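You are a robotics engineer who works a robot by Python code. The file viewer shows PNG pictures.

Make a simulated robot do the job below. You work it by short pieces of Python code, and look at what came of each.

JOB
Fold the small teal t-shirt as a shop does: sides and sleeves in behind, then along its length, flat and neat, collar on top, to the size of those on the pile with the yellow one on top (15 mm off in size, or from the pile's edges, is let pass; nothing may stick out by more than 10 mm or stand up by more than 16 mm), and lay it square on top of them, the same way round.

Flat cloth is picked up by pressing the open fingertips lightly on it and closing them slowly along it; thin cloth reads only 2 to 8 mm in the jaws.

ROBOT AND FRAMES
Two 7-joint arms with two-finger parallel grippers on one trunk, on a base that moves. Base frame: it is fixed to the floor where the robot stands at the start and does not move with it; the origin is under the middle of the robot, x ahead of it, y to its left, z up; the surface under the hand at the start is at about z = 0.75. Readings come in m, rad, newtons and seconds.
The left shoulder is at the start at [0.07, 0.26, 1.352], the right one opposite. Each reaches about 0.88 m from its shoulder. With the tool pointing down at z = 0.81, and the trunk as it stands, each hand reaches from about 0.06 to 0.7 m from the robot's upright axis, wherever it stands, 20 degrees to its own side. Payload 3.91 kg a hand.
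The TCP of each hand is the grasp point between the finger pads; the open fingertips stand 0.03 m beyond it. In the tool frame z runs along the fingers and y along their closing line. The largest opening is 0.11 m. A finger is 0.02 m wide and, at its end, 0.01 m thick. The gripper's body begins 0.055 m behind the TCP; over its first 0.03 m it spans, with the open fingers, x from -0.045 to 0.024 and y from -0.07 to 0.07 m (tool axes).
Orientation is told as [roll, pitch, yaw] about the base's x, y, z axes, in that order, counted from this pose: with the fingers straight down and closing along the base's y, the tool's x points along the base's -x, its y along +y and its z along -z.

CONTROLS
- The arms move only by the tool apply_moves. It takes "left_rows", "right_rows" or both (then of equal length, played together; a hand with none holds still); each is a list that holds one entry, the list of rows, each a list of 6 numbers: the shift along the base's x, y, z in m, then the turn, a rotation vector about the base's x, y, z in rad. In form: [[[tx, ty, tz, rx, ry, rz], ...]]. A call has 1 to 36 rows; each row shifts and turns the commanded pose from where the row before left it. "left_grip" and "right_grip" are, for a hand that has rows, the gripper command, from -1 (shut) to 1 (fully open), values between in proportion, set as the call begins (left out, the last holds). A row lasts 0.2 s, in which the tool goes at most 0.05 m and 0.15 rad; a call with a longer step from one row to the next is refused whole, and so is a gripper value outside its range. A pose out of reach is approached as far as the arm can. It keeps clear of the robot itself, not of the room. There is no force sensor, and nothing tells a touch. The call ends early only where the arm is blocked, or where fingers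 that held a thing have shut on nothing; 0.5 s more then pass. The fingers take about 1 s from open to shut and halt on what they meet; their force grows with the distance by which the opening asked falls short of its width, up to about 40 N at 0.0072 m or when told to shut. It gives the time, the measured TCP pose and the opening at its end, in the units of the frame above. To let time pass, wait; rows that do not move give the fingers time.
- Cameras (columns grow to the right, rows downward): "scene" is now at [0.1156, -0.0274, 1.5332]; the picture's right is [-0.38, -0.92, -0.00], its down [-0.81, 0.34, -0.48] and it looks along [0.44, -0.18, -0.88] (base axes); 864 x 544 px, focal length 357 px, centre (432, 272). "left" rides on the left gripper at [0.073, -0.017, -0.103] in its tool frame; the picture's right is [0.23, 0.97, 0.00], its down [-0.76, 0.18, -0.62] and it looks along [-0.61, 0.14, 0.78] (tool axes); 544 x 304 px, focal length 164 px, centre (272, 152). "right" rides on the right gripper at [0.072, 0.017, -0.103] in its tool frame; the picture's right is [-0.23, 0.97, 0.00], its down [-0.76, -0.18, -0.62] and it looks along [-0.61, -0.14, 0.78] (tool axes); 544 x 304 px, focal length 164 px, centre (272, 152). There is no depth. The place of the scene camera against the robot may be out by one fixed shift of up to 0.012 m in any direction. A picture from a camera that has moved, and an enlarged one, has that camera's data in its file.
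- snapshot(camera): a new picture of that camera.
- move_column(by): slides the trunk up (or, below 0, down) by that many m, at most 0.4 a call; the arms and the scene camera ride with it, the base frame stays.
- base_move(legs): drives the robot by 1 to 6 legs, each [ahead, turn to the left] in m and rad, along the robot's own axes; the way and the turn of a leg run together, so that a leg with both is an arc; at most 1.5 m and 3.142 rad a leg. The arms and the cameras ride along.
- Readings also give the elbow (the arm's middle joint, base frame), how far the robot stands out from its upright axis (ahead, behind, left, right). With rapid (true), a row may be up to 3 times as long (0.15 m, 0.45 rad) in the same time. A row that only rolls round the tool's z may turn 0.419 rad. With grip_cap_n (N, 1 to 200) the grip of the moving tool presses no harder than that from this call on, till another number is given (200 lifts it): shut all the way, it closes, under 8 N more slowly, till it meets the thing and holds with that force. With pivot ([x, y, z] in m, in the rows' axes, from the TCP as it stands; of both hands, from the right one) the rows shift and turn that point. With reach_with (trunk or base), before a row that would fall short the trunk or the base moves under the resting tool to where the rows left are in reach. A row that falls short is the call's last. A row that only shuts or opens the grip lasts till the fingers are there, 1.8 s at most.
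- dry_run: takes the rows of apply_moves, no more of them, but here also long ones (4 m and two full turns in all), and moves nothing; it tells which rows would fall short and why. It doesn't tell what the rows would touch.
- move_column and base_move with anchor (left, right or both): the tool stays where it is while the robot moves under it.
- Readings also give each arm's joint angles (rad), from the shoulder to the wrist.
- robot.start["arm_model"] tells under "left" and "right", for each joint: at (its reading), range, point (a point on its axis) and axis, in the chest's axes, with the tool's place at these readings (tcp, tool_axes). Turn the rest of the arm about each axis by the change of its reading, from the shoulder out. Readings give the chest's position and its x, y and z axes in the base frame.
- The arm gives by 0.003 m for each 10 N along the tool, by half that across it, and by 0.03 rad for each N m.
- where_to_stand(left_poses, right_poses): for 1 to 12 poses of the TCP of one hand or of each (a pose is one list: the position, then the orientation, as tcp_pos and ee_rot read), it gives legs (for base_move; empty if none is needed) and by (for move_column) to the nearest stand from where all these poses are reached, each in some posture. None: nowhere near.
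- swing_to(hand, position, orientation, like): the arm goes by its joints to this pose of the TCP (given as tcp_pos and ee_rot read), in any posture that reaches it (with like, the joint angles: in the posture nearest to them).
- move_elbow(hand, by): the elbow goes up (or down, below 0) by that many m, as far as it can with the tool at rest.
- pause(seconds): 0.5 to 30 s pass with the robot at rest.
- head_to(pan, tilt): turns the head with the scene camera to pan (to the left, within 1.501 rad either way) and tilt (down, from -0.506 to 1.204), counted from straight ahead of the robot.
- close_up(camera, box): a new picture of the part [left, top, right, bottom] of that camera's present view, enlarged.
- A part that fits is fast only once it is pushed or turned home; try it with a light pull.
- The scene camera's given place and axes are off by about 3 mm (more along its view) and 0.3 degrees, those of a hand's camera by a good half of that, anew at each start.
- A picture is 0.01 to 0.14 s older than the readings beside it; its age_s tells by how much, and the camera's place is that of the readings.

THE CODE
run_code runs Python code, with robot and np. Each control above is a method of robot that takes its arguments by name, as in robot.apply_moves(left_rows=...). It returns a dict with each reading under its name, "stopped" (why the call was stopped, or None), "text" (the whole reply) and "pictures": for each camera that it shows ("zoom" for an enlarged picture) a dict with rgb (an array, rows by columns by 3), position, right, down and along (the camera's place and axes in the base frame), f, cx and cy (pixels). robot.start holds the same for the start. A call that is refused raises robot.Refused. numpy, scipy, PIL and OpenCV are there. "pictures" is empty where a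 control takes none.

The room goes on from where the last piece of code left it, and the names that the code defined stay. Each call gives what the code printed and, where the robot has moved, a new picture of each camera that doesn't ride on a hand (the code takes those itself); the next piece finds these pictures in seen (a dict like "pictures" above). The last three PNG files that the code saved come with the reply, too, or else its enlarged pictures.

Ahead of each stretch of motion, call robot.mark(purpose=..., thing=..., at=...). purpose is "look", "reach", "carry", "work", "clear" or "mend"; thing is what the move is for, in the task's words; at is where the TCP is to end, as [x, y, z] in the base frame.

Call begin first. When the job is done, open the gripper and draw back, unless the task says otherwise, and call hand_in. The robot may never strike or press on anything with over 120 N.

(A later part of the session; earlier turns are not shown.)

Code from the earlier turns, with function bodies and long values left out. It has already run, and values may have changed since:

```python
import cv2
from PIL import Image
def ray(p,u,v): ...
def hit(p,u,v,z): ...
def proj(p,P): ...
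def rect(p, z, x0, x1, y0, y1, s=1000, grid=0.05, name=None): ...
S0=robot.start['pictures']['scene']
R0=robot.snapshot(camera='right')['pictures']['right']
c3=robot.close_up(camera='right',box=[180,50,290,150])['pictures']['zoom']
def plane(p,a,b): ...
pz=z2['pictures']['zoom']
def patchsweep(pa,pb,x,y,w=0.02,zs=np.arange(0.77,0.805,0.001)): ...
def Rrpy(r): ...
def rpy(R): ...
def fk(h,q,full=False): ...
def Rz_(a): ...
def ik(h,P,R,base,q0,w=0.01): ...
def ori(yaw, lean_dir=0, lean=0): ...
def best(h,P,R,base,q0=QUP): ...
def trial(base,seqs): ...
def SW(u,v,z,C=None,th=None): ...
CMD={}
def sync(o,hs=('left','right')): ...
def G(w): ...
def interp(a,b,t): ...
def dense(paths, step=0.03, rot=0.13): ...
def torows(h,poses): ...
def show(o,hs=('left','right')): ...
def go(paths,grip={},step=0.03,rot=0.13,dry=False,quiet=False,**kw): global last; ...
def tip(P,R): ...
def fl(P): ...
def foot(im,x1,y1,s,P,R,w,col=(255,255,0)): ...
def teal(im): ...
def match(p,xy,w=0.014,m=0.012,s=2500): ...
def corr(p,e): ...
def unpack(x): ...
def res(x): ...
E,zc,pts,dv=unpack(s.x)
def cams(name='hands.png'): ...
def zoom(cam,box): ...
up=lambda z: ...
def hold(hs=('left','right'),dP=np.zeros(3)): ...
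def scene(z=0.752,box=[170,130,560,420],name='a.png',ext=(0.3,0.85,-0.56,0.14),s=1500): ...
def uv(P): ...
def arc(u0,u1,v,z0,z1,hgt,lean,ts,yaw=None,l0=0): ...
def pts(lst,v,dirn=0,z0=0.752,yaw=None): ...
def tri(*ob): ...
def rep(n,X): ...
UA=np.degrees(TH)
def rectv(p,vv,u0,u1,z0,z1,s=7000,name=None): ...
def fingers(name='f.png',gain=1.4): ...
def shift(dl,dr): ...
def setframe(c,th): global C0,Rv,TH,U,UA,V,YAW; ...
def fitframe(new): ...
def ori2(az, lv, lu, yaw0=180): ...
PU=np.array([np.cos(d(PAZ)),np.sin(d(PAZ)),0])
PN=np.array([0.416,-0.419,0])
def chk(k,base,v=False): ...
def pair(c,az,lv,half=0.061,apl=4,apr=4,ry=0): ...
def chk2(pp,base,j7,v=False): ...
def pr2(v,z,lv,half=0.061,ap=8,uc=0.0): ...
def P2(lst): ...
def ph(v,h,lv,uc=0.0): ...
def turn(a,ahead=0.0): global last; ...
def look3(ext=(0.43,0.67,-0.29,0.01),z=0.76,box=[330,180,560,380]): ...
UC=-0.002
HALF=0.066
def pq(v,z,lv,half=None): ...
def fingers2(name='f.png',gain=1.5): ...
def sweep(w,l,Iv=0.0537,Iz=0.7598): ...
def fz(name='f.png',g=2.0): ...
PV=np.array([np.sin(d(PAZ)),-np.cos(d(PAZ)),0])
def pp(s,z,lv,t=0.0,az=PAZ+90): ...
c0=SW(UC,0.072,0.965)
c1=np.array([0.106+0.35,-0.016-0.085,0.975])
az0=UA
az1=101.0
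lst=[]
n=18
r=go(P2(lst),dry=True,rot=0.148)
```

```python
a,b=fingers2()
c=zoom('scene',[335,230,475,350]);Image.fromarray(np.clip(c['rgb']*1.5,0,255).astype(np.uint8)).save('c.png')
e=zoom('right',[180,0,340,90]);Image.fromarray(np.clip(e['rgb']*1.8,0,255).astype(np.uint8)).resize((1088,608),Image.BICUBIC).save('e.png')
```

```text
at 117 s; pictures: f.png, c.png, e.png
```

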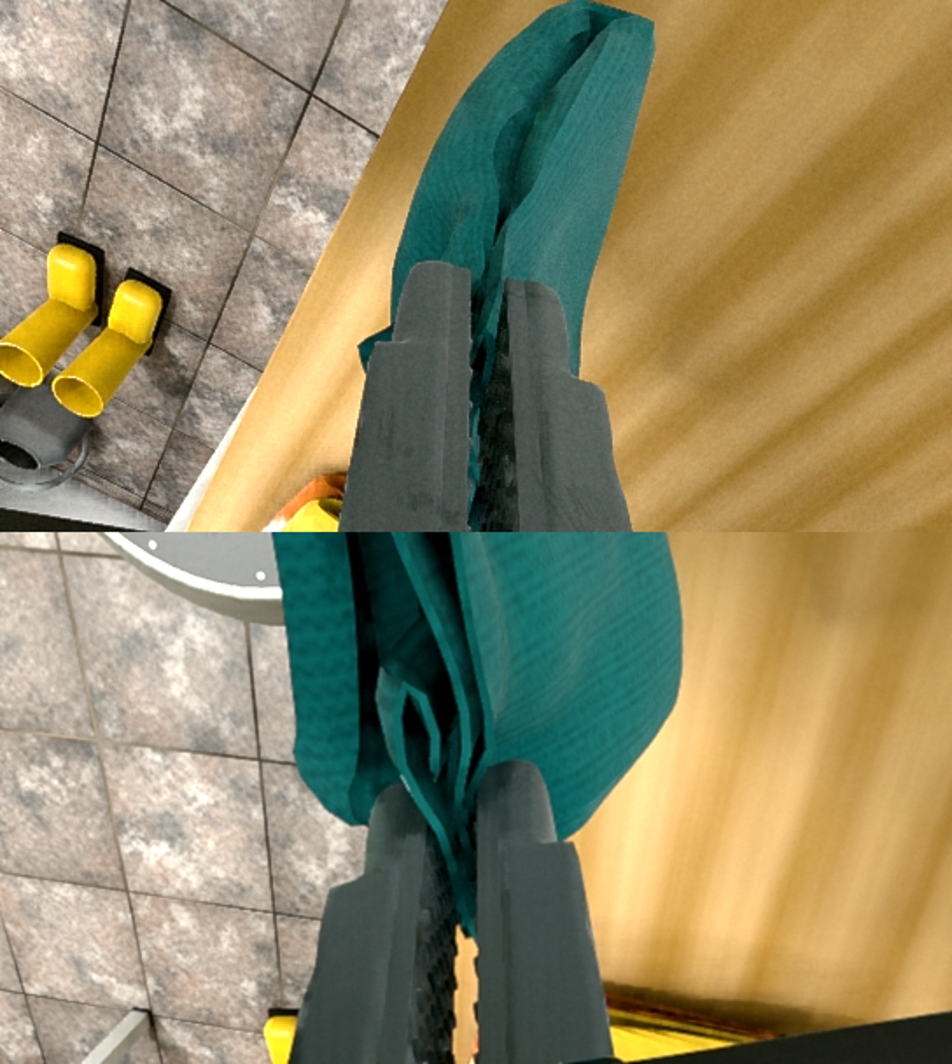

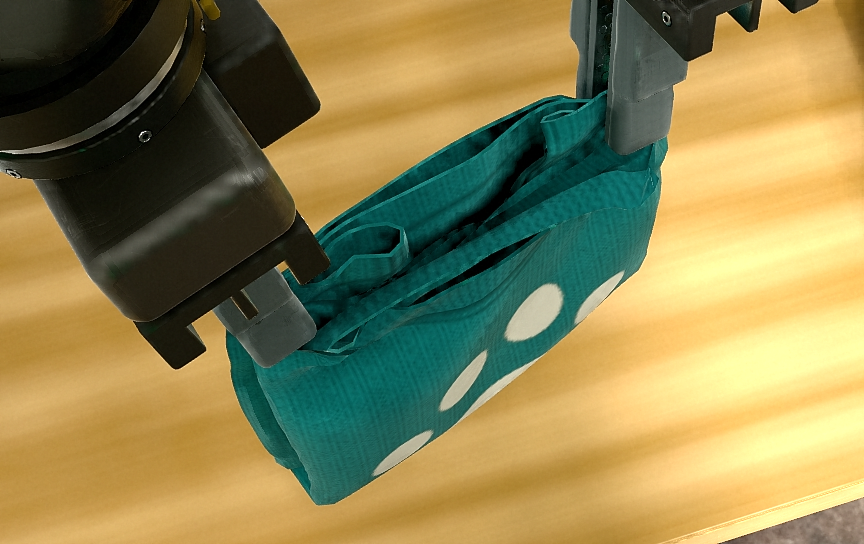

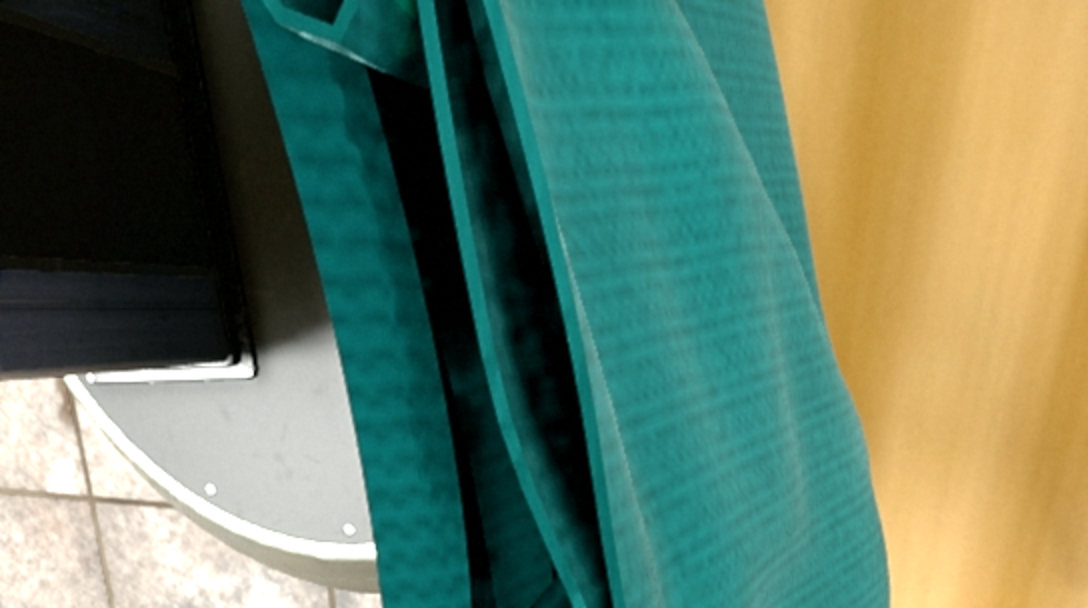

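```python
o=robot.base_move(legs=[[0.0,-1.27],[0.19,0.0],[0.0,0.93]]);last=o;sync(o)
print(o['text'])
a,b=fingers2()
L9,R9=cams()
```

```text
time_s: 124.4
left_tcp_pos: [0.482, -0.3167, 1.0035]
left_ee_rot: [-0.183, -0.131, -1.672]
left_finger_gap: 0.0044
left_joint angles: [1.702, 0.061, -1.669, 2.105, -1.208, 0.124, 2.271]
left_elbow: [0.667, -0.096, 1.296]
right_tcp_pos: [0.4646, -0.4555, 1.0046]
right_ee_rot: [-0.173, 0.134, -1.721]
right_finger_gap: 0.006
right_joint angles: [1.868, 0.471, -1.929, 2.272, -1.094, 0.232, -1.538]
right_elbow: [0.423, -0.708, 1.341]
trunk travel left (down, up): [-0.759, 0.181]
robot x, y, heading: [0.1632, -0.1948, -0.319]
stands out: [0.52, 0.28, 0.33, 0.48]
chest position: [0.1641, -0.1943, 1.249]
chest axes: [[0.949, -0.3153, -0.0003], [0.3153, 0.949, -0.0001], [0.0003, 0.0, 1.0]]
head pan, tilt: [-0.394, 1.072]
at 127 s; pictures: scene, f.png, hands.png
```

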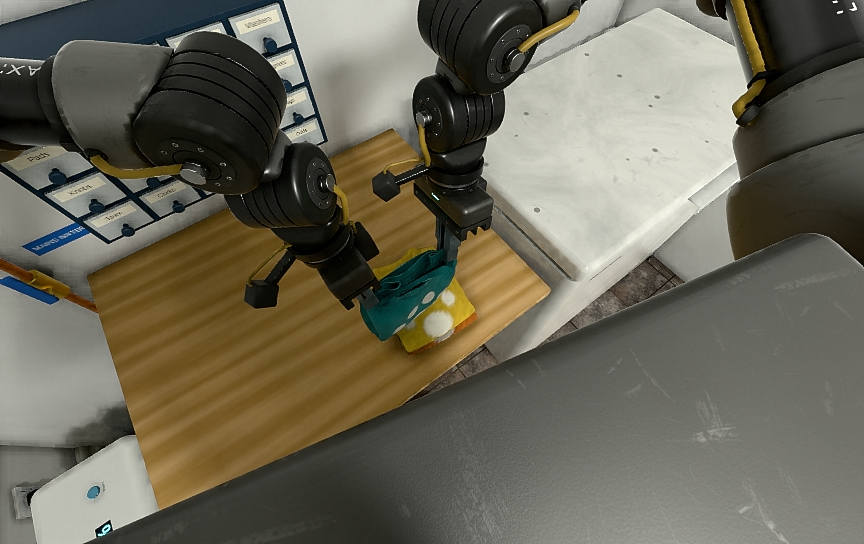

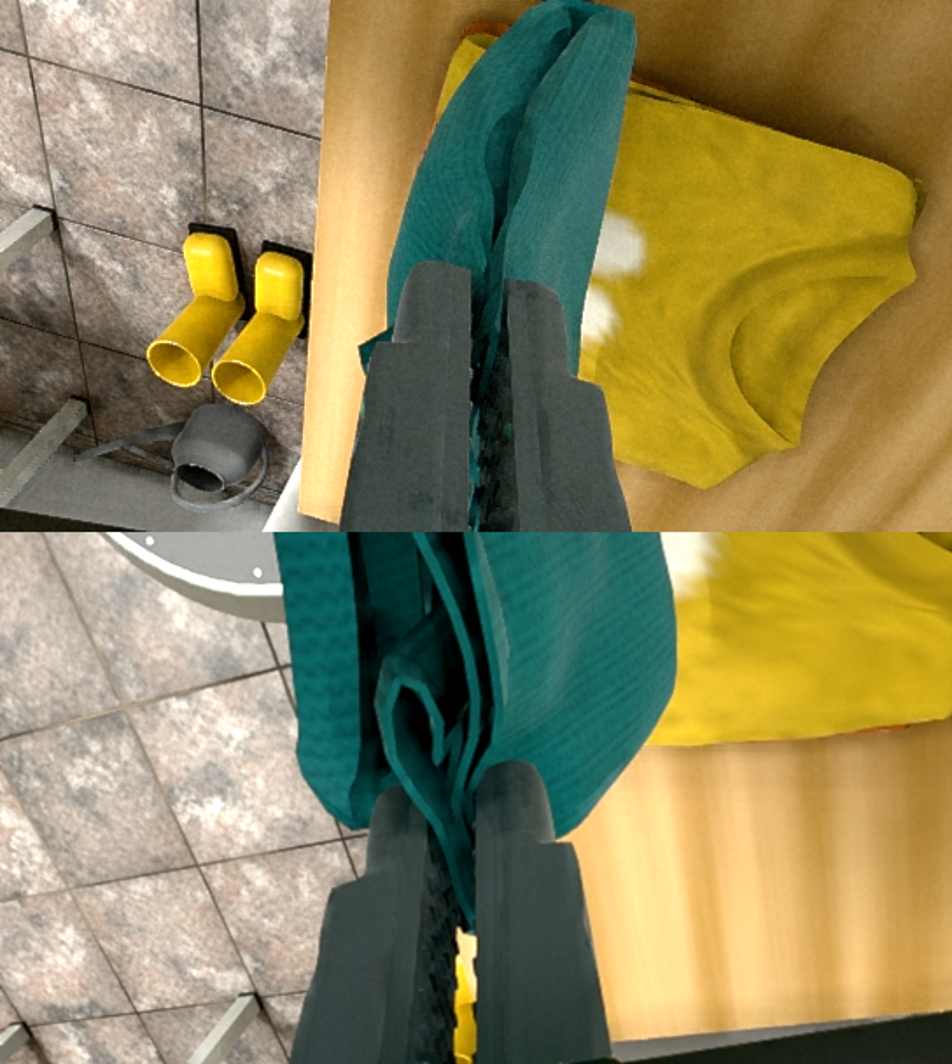

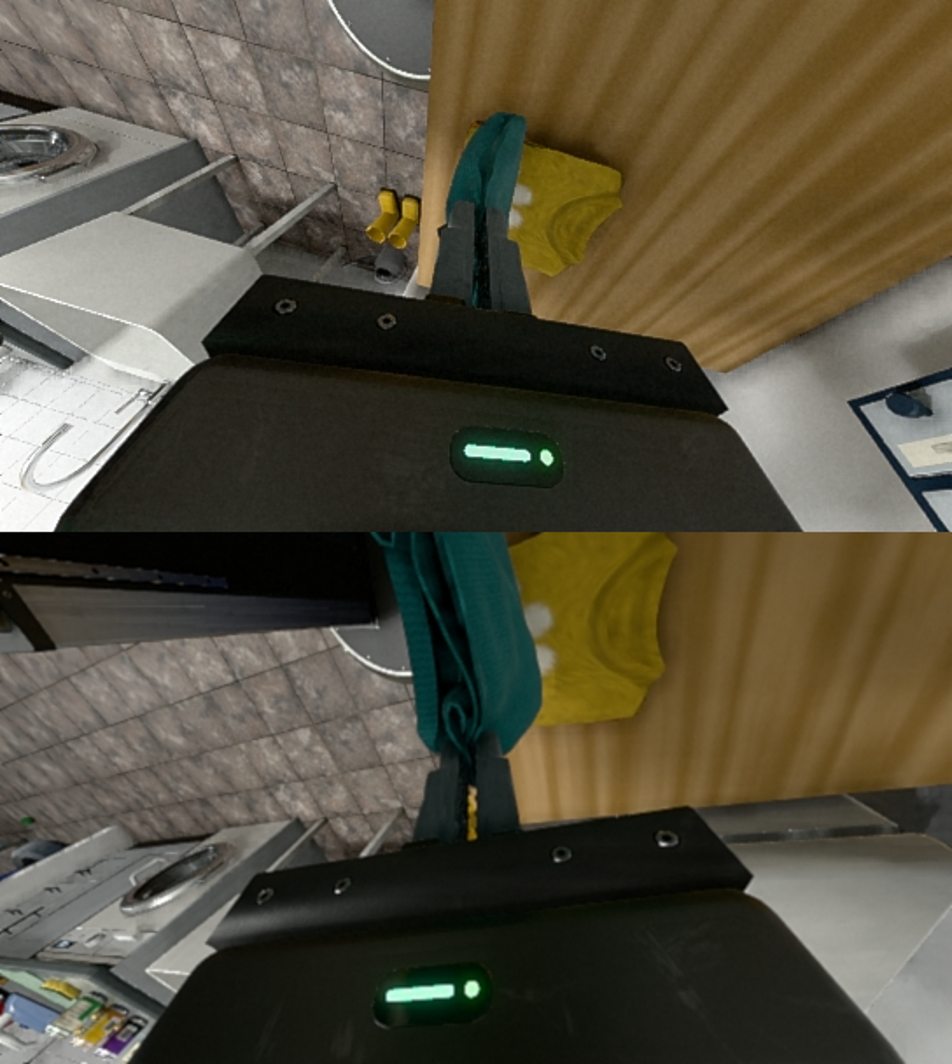

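```python
pzc=corr(pz,E['scene']);c3c=corr(c3,E['right'])
def st(P):
    q=np.asarray(P)[:2]-PN[:2];return np.array([q@PU[:2],q@PV[:2]]).round(4)
pts_={'NL':((318,445),(348,42)),'NR':((611,380),(141,65)),'FL':((207,177),(374,243)),'tipL':((248,133),(345,266)),'tipR':((414,96),(248,275))}
for k,(p1,p2) in pts_.items():
    X=tri((pzc,*p1),(c3c,*p2));print(k,X[0].round(4),st(X[0]),round(X[1],4))
print('FR',st(hit(pzc,504,113,0.785)))
zl=a
for k,px in {'tipL':(916,278),'tipR':(800,445),'FR':(706,489),'FL':(915,182),'NL':(465,38)}.items(): print('leftcam',k,hit(zl,px[0]/1.75,px[1]/1.75,0.785).round(4),st(hit(zl,px[0]/1.75,px[1]/1.75,0.785)))
sc=corr(seen['scene'],E['scene'])
X=tri((sc,381,340),(zl,590/1.75,3/1.75));print('bottom left corner',X[0].round(4),st(X[0]),X[1])
for h in CMD: P=CMD[h][0]+0.03*CMD[h][1][:,2];print(h,P.round(4),st(P))
```

```text
NL [ 0.4322 -0.3399  0.7808] [ 0.0046 -0.0806] 0.001
NR [ 0.4133 -0.4981  0.7713] [0.0088 0.0787] 0.0006
FL [ 0.5997 -0.3618  0.7795] [ 0.1735 -0.0832] 0.0004
tipL [ 0.6177 -0.395   0.7802] [ 0.1961 -0.0529] 0.0001
tipR [ 0.6056 -0.4898  0.7812] [0.1978 0.0427] 0.0003
FR [0.1719 0.0837]
leftcam tipL [ 0.6149 -0.3943  0.785 ] [ 0.1933 -0.0531]
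leftcam tipR [ 0.6049 -0.4859  0.785 ] [0.1966 0.0389]
leftcam FR [ 0.5737 -0.5255  0.785 ] [0.1714 0.0826]
leftcam FL [ 0.5982 -0.3588  0.785 ] [ 0.1716 -0.0859]
leftcam NL [ 0.4336 -0.3396  0.785 ] [ 0.006  -0.0811]
bottom left corner [ 0.4758 -0.3142  0.81  ] [ 0.0441 -0.1123] 0.00018860232810789375
left [ 0.4762 -0.32    0.9743] [ 0.0453 -0.1067]
right [ 0.4601 -0.4508  0.9753] [0.0482 0.0251]
at 127 s; pictures: none, as the robot has not moved
```

```python
PAZ2=-8.3
def pl_(s,z,lv,t=-0.001,az=PAZ2+90): return pp(s,z,lv,t,az)
lst=[pl_(0.042,0.975,10,-0.036,82.6),pl_(0.030,0.974,10,-0.025,82.3),pl_(0.016,0.971,10,-0.012,82),pl_(0.006,0.965,10,-0.004),pl_(0.002,0.956,10),pl_(0.002,0.947,10),pl_(0.008,0.940,11),
     pl_(0.024,0.932,14),pl_(0.044,0.921,18),pl_(0.064,0.906,22),pl_(0.083,0.889,26),pl_(0.100,0.871,29),pl_(0.114,0.854,32),pl_(0.125,0.840,34)]
r=go(P2(lst),dry=True)
if 'every row' in r['text']:
    o=go(P2(lst))
    a,b=fingers2()
    L9,R9=cams()
    c=zoom('scene',[360,215,520,365]);Image.fromarray(np.clip(c['rgb']*1.2,0,255).astype(np.uint8)).save('c.png')
```

```text
14 rows; every row is in reach
t 131.0 stopped None
left [ 0.5662 -0.3693  0.8649] err mm [-0.2 -0.3  0.3] rot err [-0.001 -0.001  0.   ] gap 0.0044 q [1.424, -0.059, -1.93, 1.182, -1.11, 0.597, 1.51]
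right [ 0.546  -0.5079  0.8647] err mm [-0.1 -0.   0.1] rot err [ 0.003 -0.002 -0.002] gap 0.0059 q [1.564, 0.204, -2.227, 1.312, -1.176, 0.714, -2.222]
at 131 s; pictures: scene, f.png, hands.png, c.png
```

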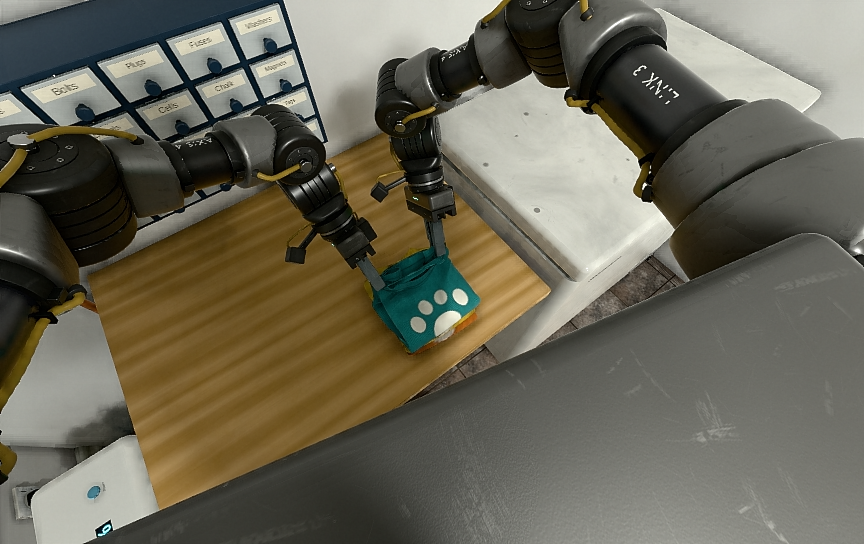

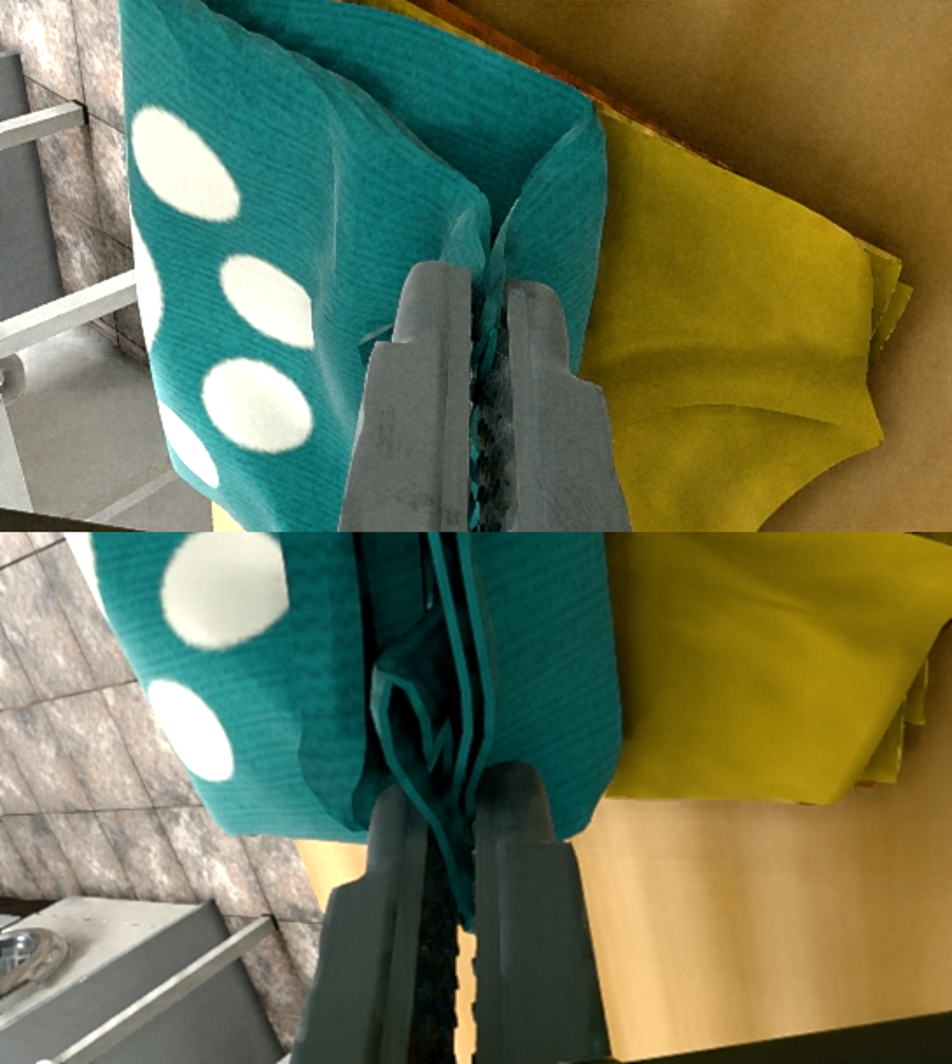

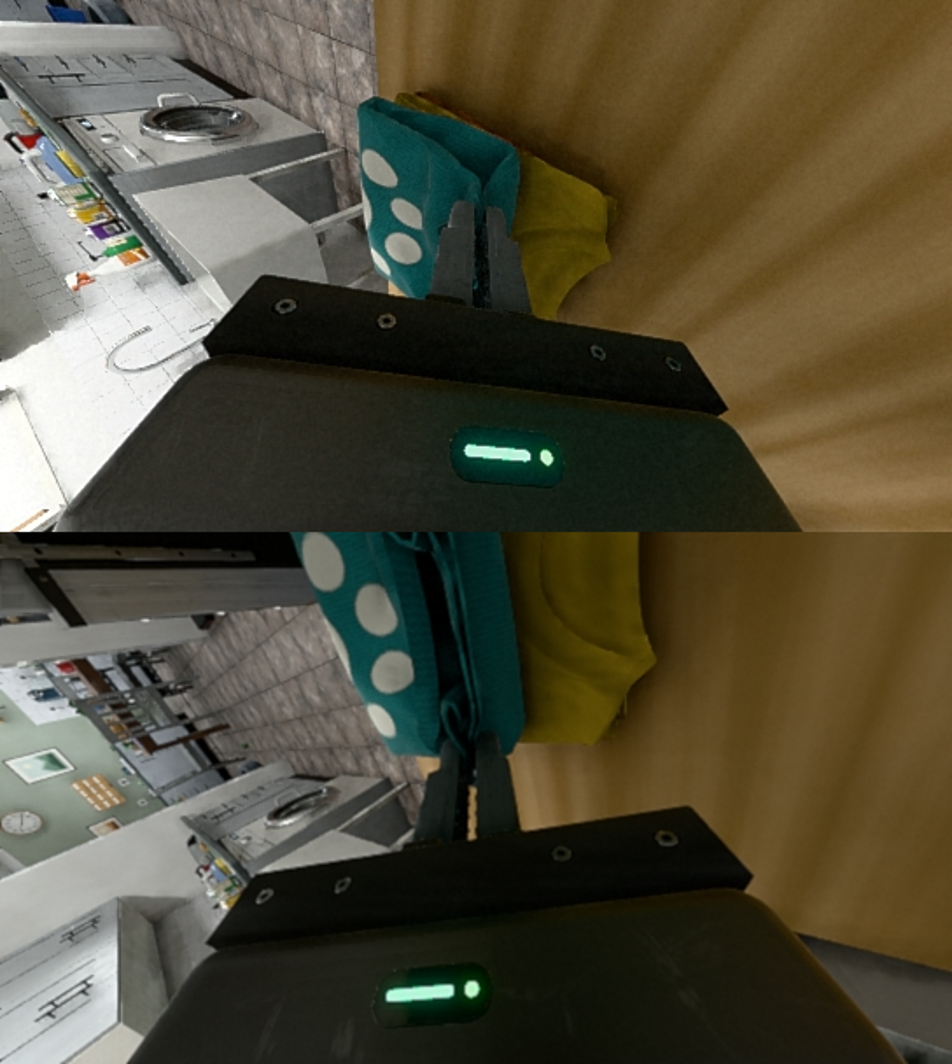

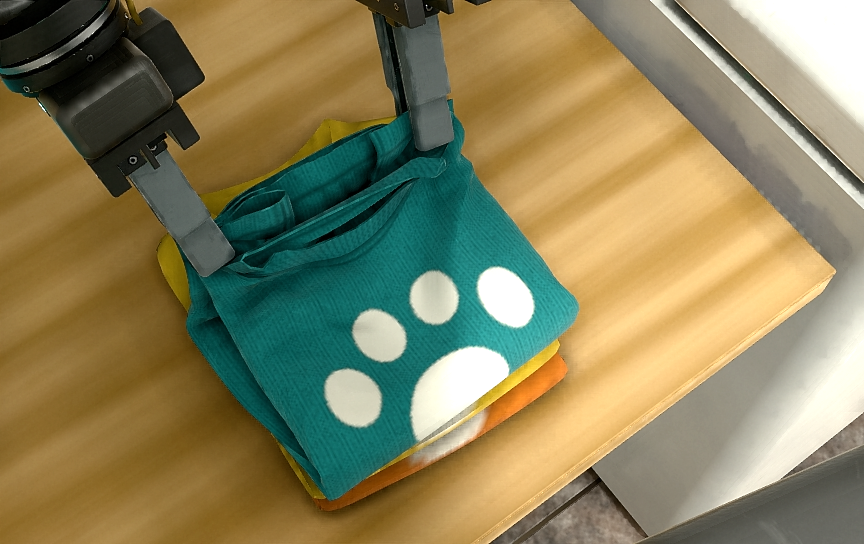

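```python
def rectp(p,z,s0=-0.03,s1=0.23,t0=-0.12,t1=0.12,sc=2600,gain=1.3):
    H=int((s1-s0)*sc);W=int((t1-t0)*sc)
    ss=s1-(np.arange(H)+.5)/sc;ts=t0+(np.arange(W)+.5)/sc
    P=PN+up(z)+ss[:,None,None]*PU+ts[None,:,None]*PV
    m=proj(p,P).astype(np.float32)-.5
    im=cv2.remap(np.ascontiguousarray(p['rgb']),m[...,0],m[...,1],cv2.INTER_CUBIC);im=np.clip(im*float(gain),0,255).astype(np.uint8);ov=im.copy()
    for s_ in np.arange(np.ceil(s0*50)/50,s1,0.02):
        r=int((s1-s_)*sc);cv2.line(ov,(0,r),(W,r),(255,255,255),1)
        for q in (im,ov): cv2.putText(q,'%d'%round(s_*1000),(2,r+4),0,0.4,(255,0,0),1)
    for t_ in np.arange(np.ceil(t0*50)/50,t1,0.02):
        cc=int((t_-t0)*sc);cv2.line(ov,(cc,0),(cc,H),(255,255,255),1)
        for q in (im,ov): cv2.putText(q,'%d'%round(t_*1000),(cc-10,12),0,0.4,(255,0,0),1)
    im=cv2.addWeighted(im,0.75,ov,0.25,0)
    out=[(0.004,-0.081),(0.001,0),(0.006,0.079),(0.172,0.083),(0.197,0.041),(0.196,-0.053),(0.173,-0.085)]
    cv2.polylines(im,[np.array([[(t_-t0)*sc,(s1-s_)*sc] for s_,t_ in out]).astype(np.int32)],True,(255,0,255),1)
    return im
Image.fromarray(np.hstack([rectp(c,0.80,gain=1.1),rectp(pzc,0.781,gain=1.0)])).save('a.png')
zl=zoom('left',[180,30,380,170]);Image.fromarray(np.clip(zl['rgb']*1.5,0,255).astype(np.uint8)).resize((1088,608),Image.BICUBIC).save('b.png')
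X=tri((c,330,497),(L9,372/1.75,98/1.75));print('teal NL',X[0].round(4),st(X[0]),X[1])
X=tri((c,577,312),(R9,392/1.75,(753-532)/1.75));print('teal NR',X[0].round(4),st(X[0]),X[1])
```

```text
teal NL [ 0.4255 -0.3438  0.7995] [-0.0014 -0.0758] 0.00016688489855202487
teal NR [ 0.4139 -0.5035  0.8103] [0.0101 0.084 ] 0.0009223331446673133
at 131 s; pictures: a.png, b.png
```

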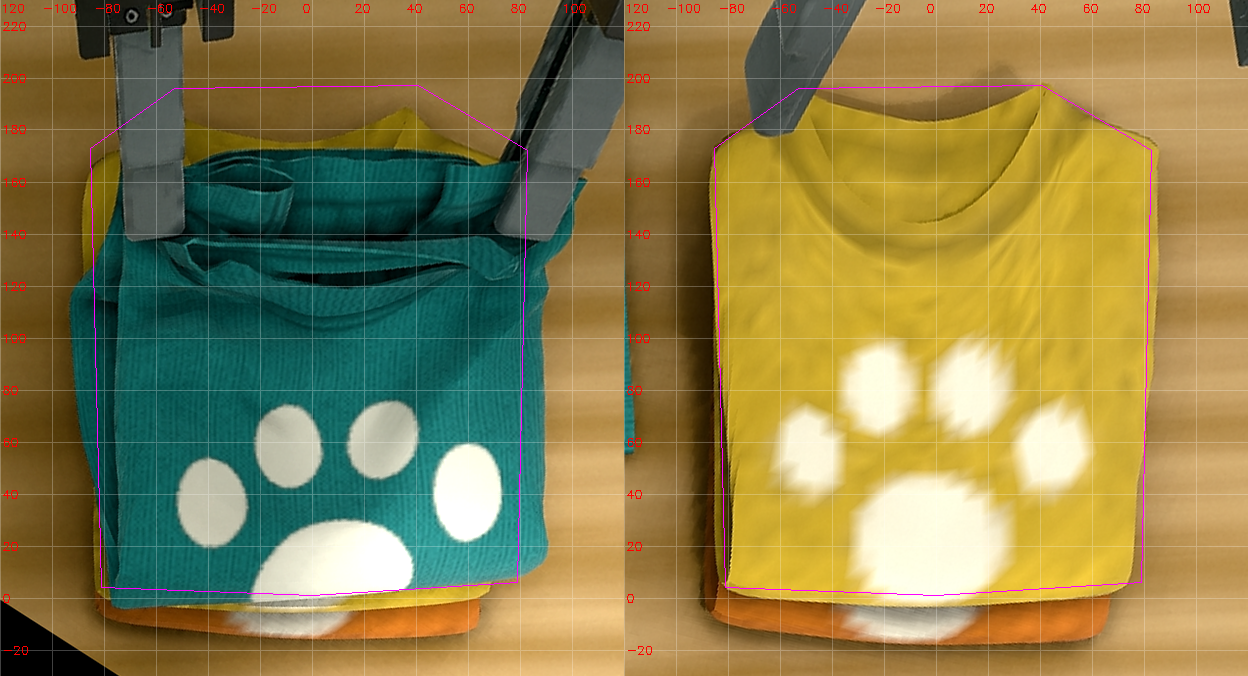

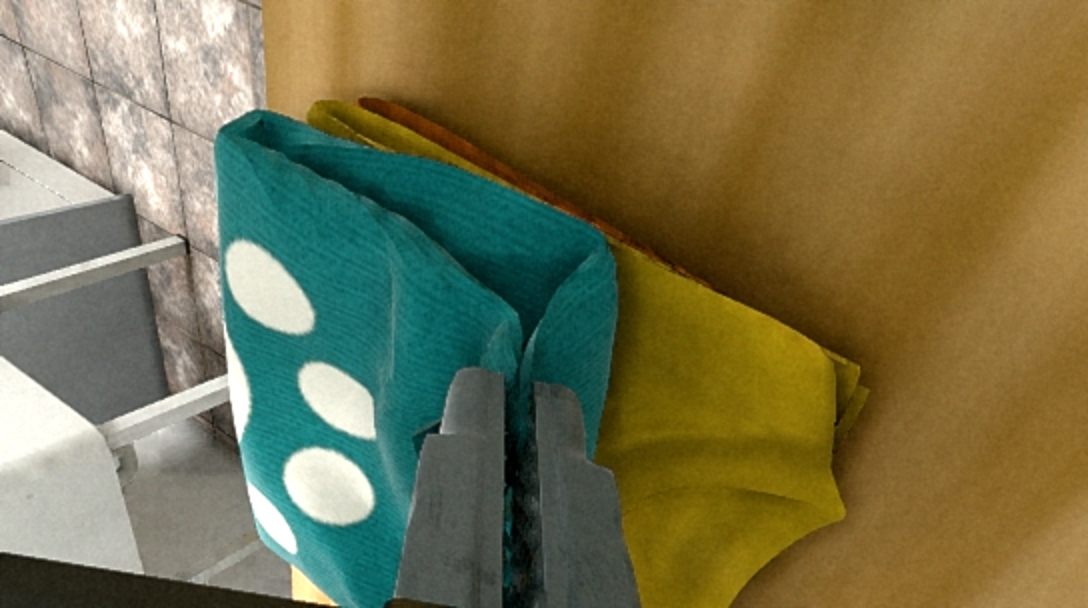

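```python
lst=[pl_(0.132,0.830,36),pl_(0.139,0.821,38),pl_(0.144,0.815,38)]
r=go(P2(lst),dry=True)
if 'every row' in r['text']:
    o=go(P2(lst))
L9,R9=cams(None)
c=zoom('scene',[360,215,520,365]);Image.fromarray(np.clip(c['rgb']*1.2,0,255).astype(np.uint8)).save('c.png')
zl=zoom('left',[170,50,370,190]);zr=zoom('right',[170,0,410,160])
Image.fromarray(np.clip(np.vstack([zl['rgb'],zr['rgb']])*1.5,0,255).astype(np.uint8)).resize((952,1064),Image.BICUBIC).save('b.png')
Image.fromarray(np.hstack([rectp(c,0.80,gain=1.1),rectp(c,0.785,gain=1.1)])).save('a.png')
```

```text
3 rows; every row is in reach
t 132.1 stopped None
left [ 0.5864 -0.3722  0.8393] err mm [-0.5 -0.2  0.9] rot err [-0.003  0.    -0.003] gap 0.0044 q [1.389, -0.162, -2.079, 0.897, -1.105, 0.819, 1.353]
right [ 0.5664 -0.5107  0.8386] err mm [-0.2  0.2  0.2] rot err [-0.004 -0.002  0.003] gap 0.0059 q [1.497, 0.04, -2.407, 1.005, -1.192, 0.935, -2.386]
at 135 s; pictures: scene, c.png, b.png, a.png
```

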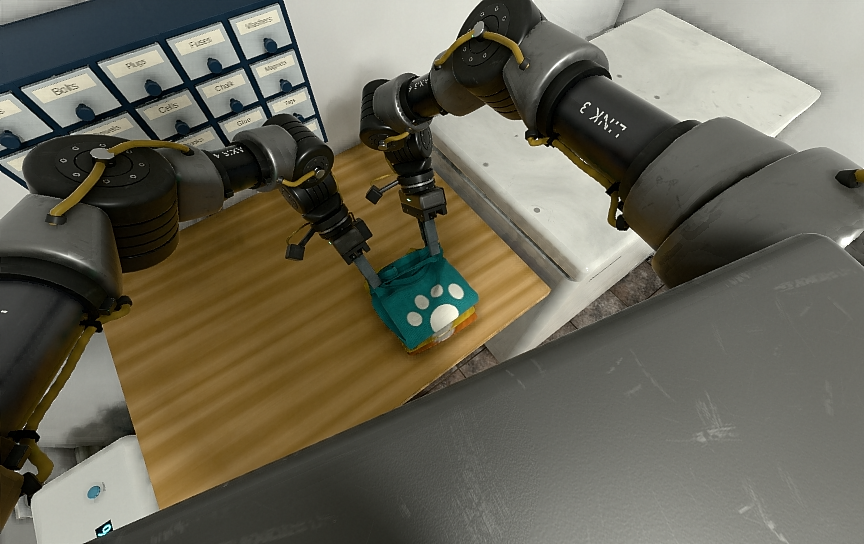

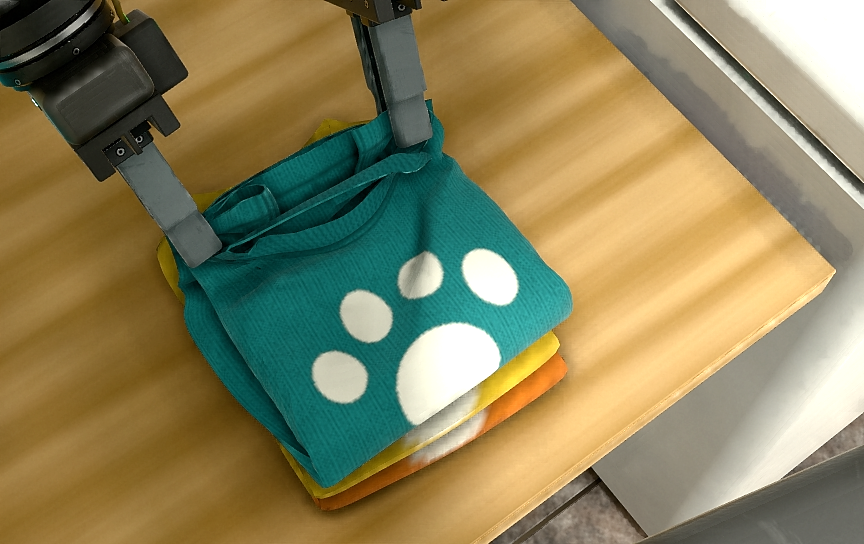

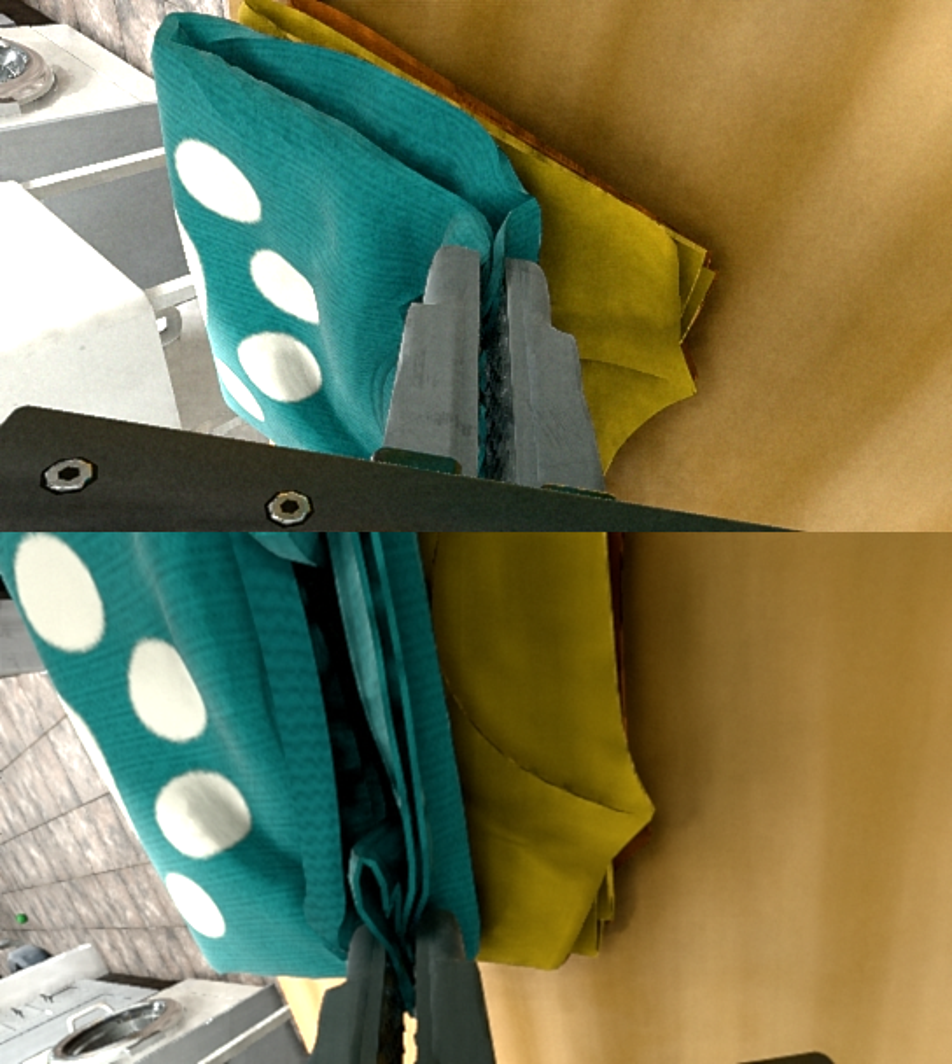

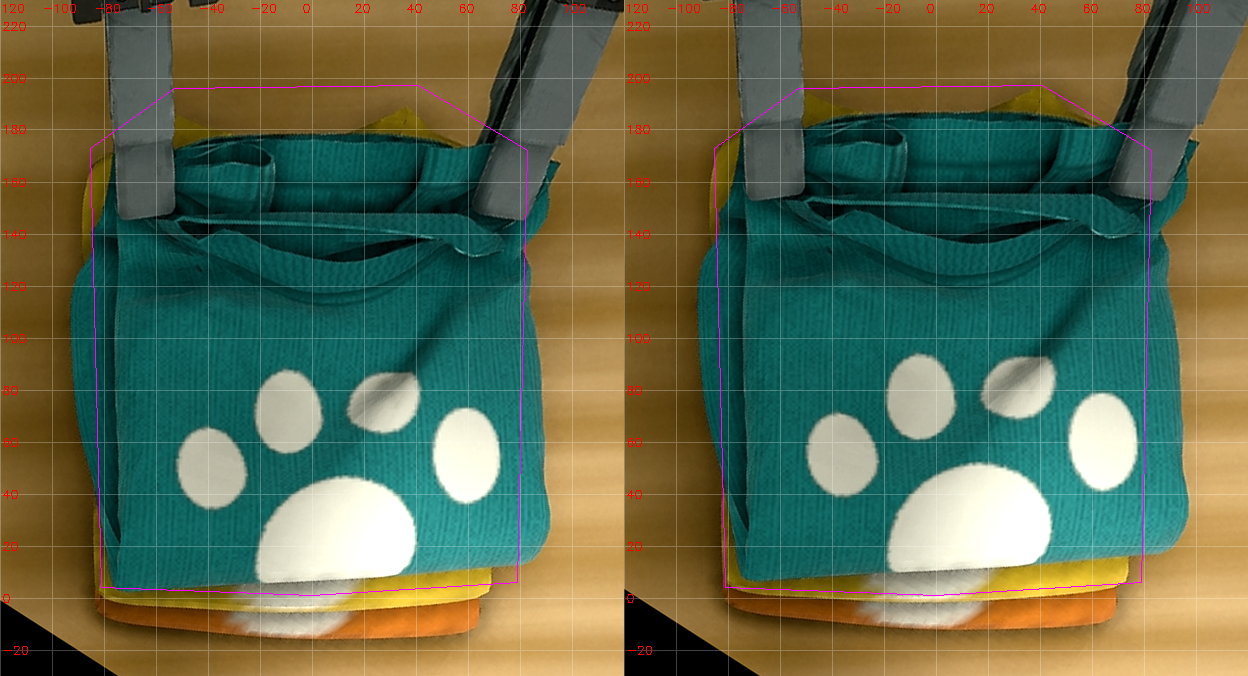

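```python
for n,p in (('scene',c),('left',zl),('right',zr)): print(n,st(p['position']),p['position'][2].round(3))
Image.fromarray(np.hstack([rectp(zl,0.788,gain=1.3,sc=2200),rectp(zl,0.81,gain=1.3,sc=2200),rectp(zr,0.81,gain=1.3,sc=2200)])).save('a.png')
# heights of the toes
def toe(p,u,v): return (p,u,v)
for n,pc,pl2,pr_ in [('toe1',(340,376),(218,180),None),('toe2',(366,316),(285,285),(60,592)),('toe3',(420,275),(280,367),(168,690)),('toe4',(490,277),(241,389),(203,815))]:
    ob=[(c,*pc),(zl,pl2[0]/1.75,pl2[1]/1.75)]
    X=tri(*ob);print(n,st(X[0]),X[0][2].round(4),round(X[1],4))
for n,pc,pr_ in [('toe2',(366,316),(60,592)),('toe3',(420,275),(203,815)),('toe4',(490,277),(195,905)),('toe2b',(366,316),(168,690))]:
    X=tri((c,*pc),(zr,pr_[0]/1.75,(pr_[1]-532)/1.75));print('R',n,st(X[0]),X[0][2].round(4),round(X[1],4))
```

```text
scene [-0.1688 -0.1442] 1.432
left [ 0.2046 -0.1586] 0.922
right [0.2458 0.0115] 0.916
toe1 [ 0.0424 -0.0426] 0.8205 0.0008
toe2 [ 0.0658 -0.0128] 0.8132 0.0009
toe3 [0.0686 0.0227] 0.8178 0.0007
toe4 [0.0469 0.0521] 0.8209 0.0006
R toe2 [ 0.0625 -0.0259] 0.8305 0.0105
R toe3 [0.0694 0.0234] 0.8171 0.0
R toe4 [0.0471 0.0524] 0.8215 0.0001
R toe2b [ 0.0671 -0.0114] 0.8111 0.0001
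at 135 s; pictures: a.png
```

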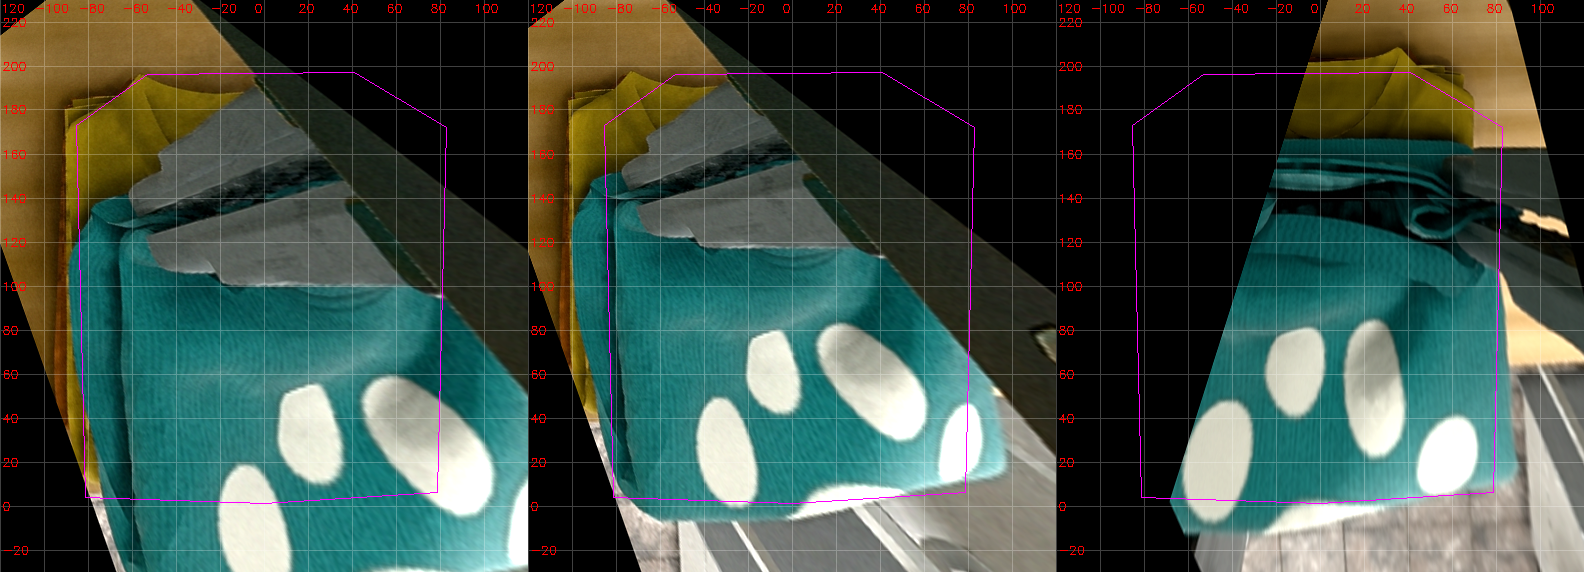

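```python
A0=PAZ2+90
lst=[pl_(0.136,0.826,36),pl_(0.120,0.846,33),pl_(0.098,0.872,28),pl_(0.072,0.899,23),pl_(0.046,0.921,18),pl_(0.024,0.938,14,-0.002,A0-1),pl_(0.008,0.950,11,-0.004,A0-2.2),pl_(-0.002,0.956,10,-0.006,A0-3.2),pl_(-0.004,0.956,10,-0.006,A0-3.5)]
r=go(P2(lst),dry=True,step=0.04)
robot.mark(purpose='mend',thing='folded teal t-shirt, square it on the pile',at=[0.57,-0.44,0.84])
o=go(P2(lst),step=0.04)
if not o['stopped'] and o['left_finger_gap']>0.003:
    lst=[pl_(-0.004,0.947,10,-0.006,A0-3.5),pl_(0.002,0.940,11,-0.006,A0-3.5)]
    for (s_,z_,l_),f in zip([(0.018,0.932,14),(0.038,0.921,18),(0.058,0.906,22),(0.078,0.889,26),(0.096,0.871,29),(0.111,0.854,32),(0.123,0.840,34),(0.132,0.829,36)],np.linspace(0.1,1,8)):
        lst.append(pl_(s_,z_,l_,-0.006+0.007*f,A0-3.5+2.5*f))
    o=go(P2(lst),step=0.04)
L9,R9=cams(None)
c=zoom('scene',[360,215,520,365]);Image.fromarray(np.clip(c['rgb']*1.2,0,255).astype(np.uint8)).save('c.png')
zl=zoom('left',[170,40,370,180]);zr=zoom('right',[170,0,410,160])
Image.fromarray(np.clip(np.vstack([zl['rgb'],zr['rgb']])*1.5,0,255).astype(np.uint8)).resize((952,1064),Image.BICUBIC).save('b.png')
Image.fromarray(np.hstack([rectp(c,0.80,gain=1.1),rectp(zl,0.788,gain=1.3)])).save('a.png')
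```

```text
9 rows; every row is in reach
t 141.4 stopped None
left [ 0.4318 -0.3451  0.9855] err mm [-0.5 -0.3  0.2] rot err [ 0.     0.004 -0.002] gap 0.0044 q [1.644, -0.091, -1.667, 2.077, -1.222, 0.058, 2.299]
right [ 0.4037 -0.4825  0.9856] err mm [ 0.1 -0.3  0.3] rot err [-0.001  0.002  0.002] gap 0.0059 q [1.801, 0.611, -1.927, 2.477, -1.124, 0.099, -1.417]
t 144.3 stopped None
left [ 0.5747 -0.3728  0.8533] err mm [-0.3 -0.2  0.3] rot err [-0.003 -0.006 -0.002] gap 0.0044 q [1.403, -0.115, -1.974, 1.033, -1.143, 0.682, 1.398]
right [ 0.5515 -0.5113  0.8526] err mm [-0.9 -0.2 -0.4] rot err [ 0.003 -0.006 -0.002] gap 0.0057 q [1.525, 0.164, -2.253, 1.196, -1.213, 0.773, -2.292]
at 145 s; pictures: scene, c.png, b.png, a.png
```

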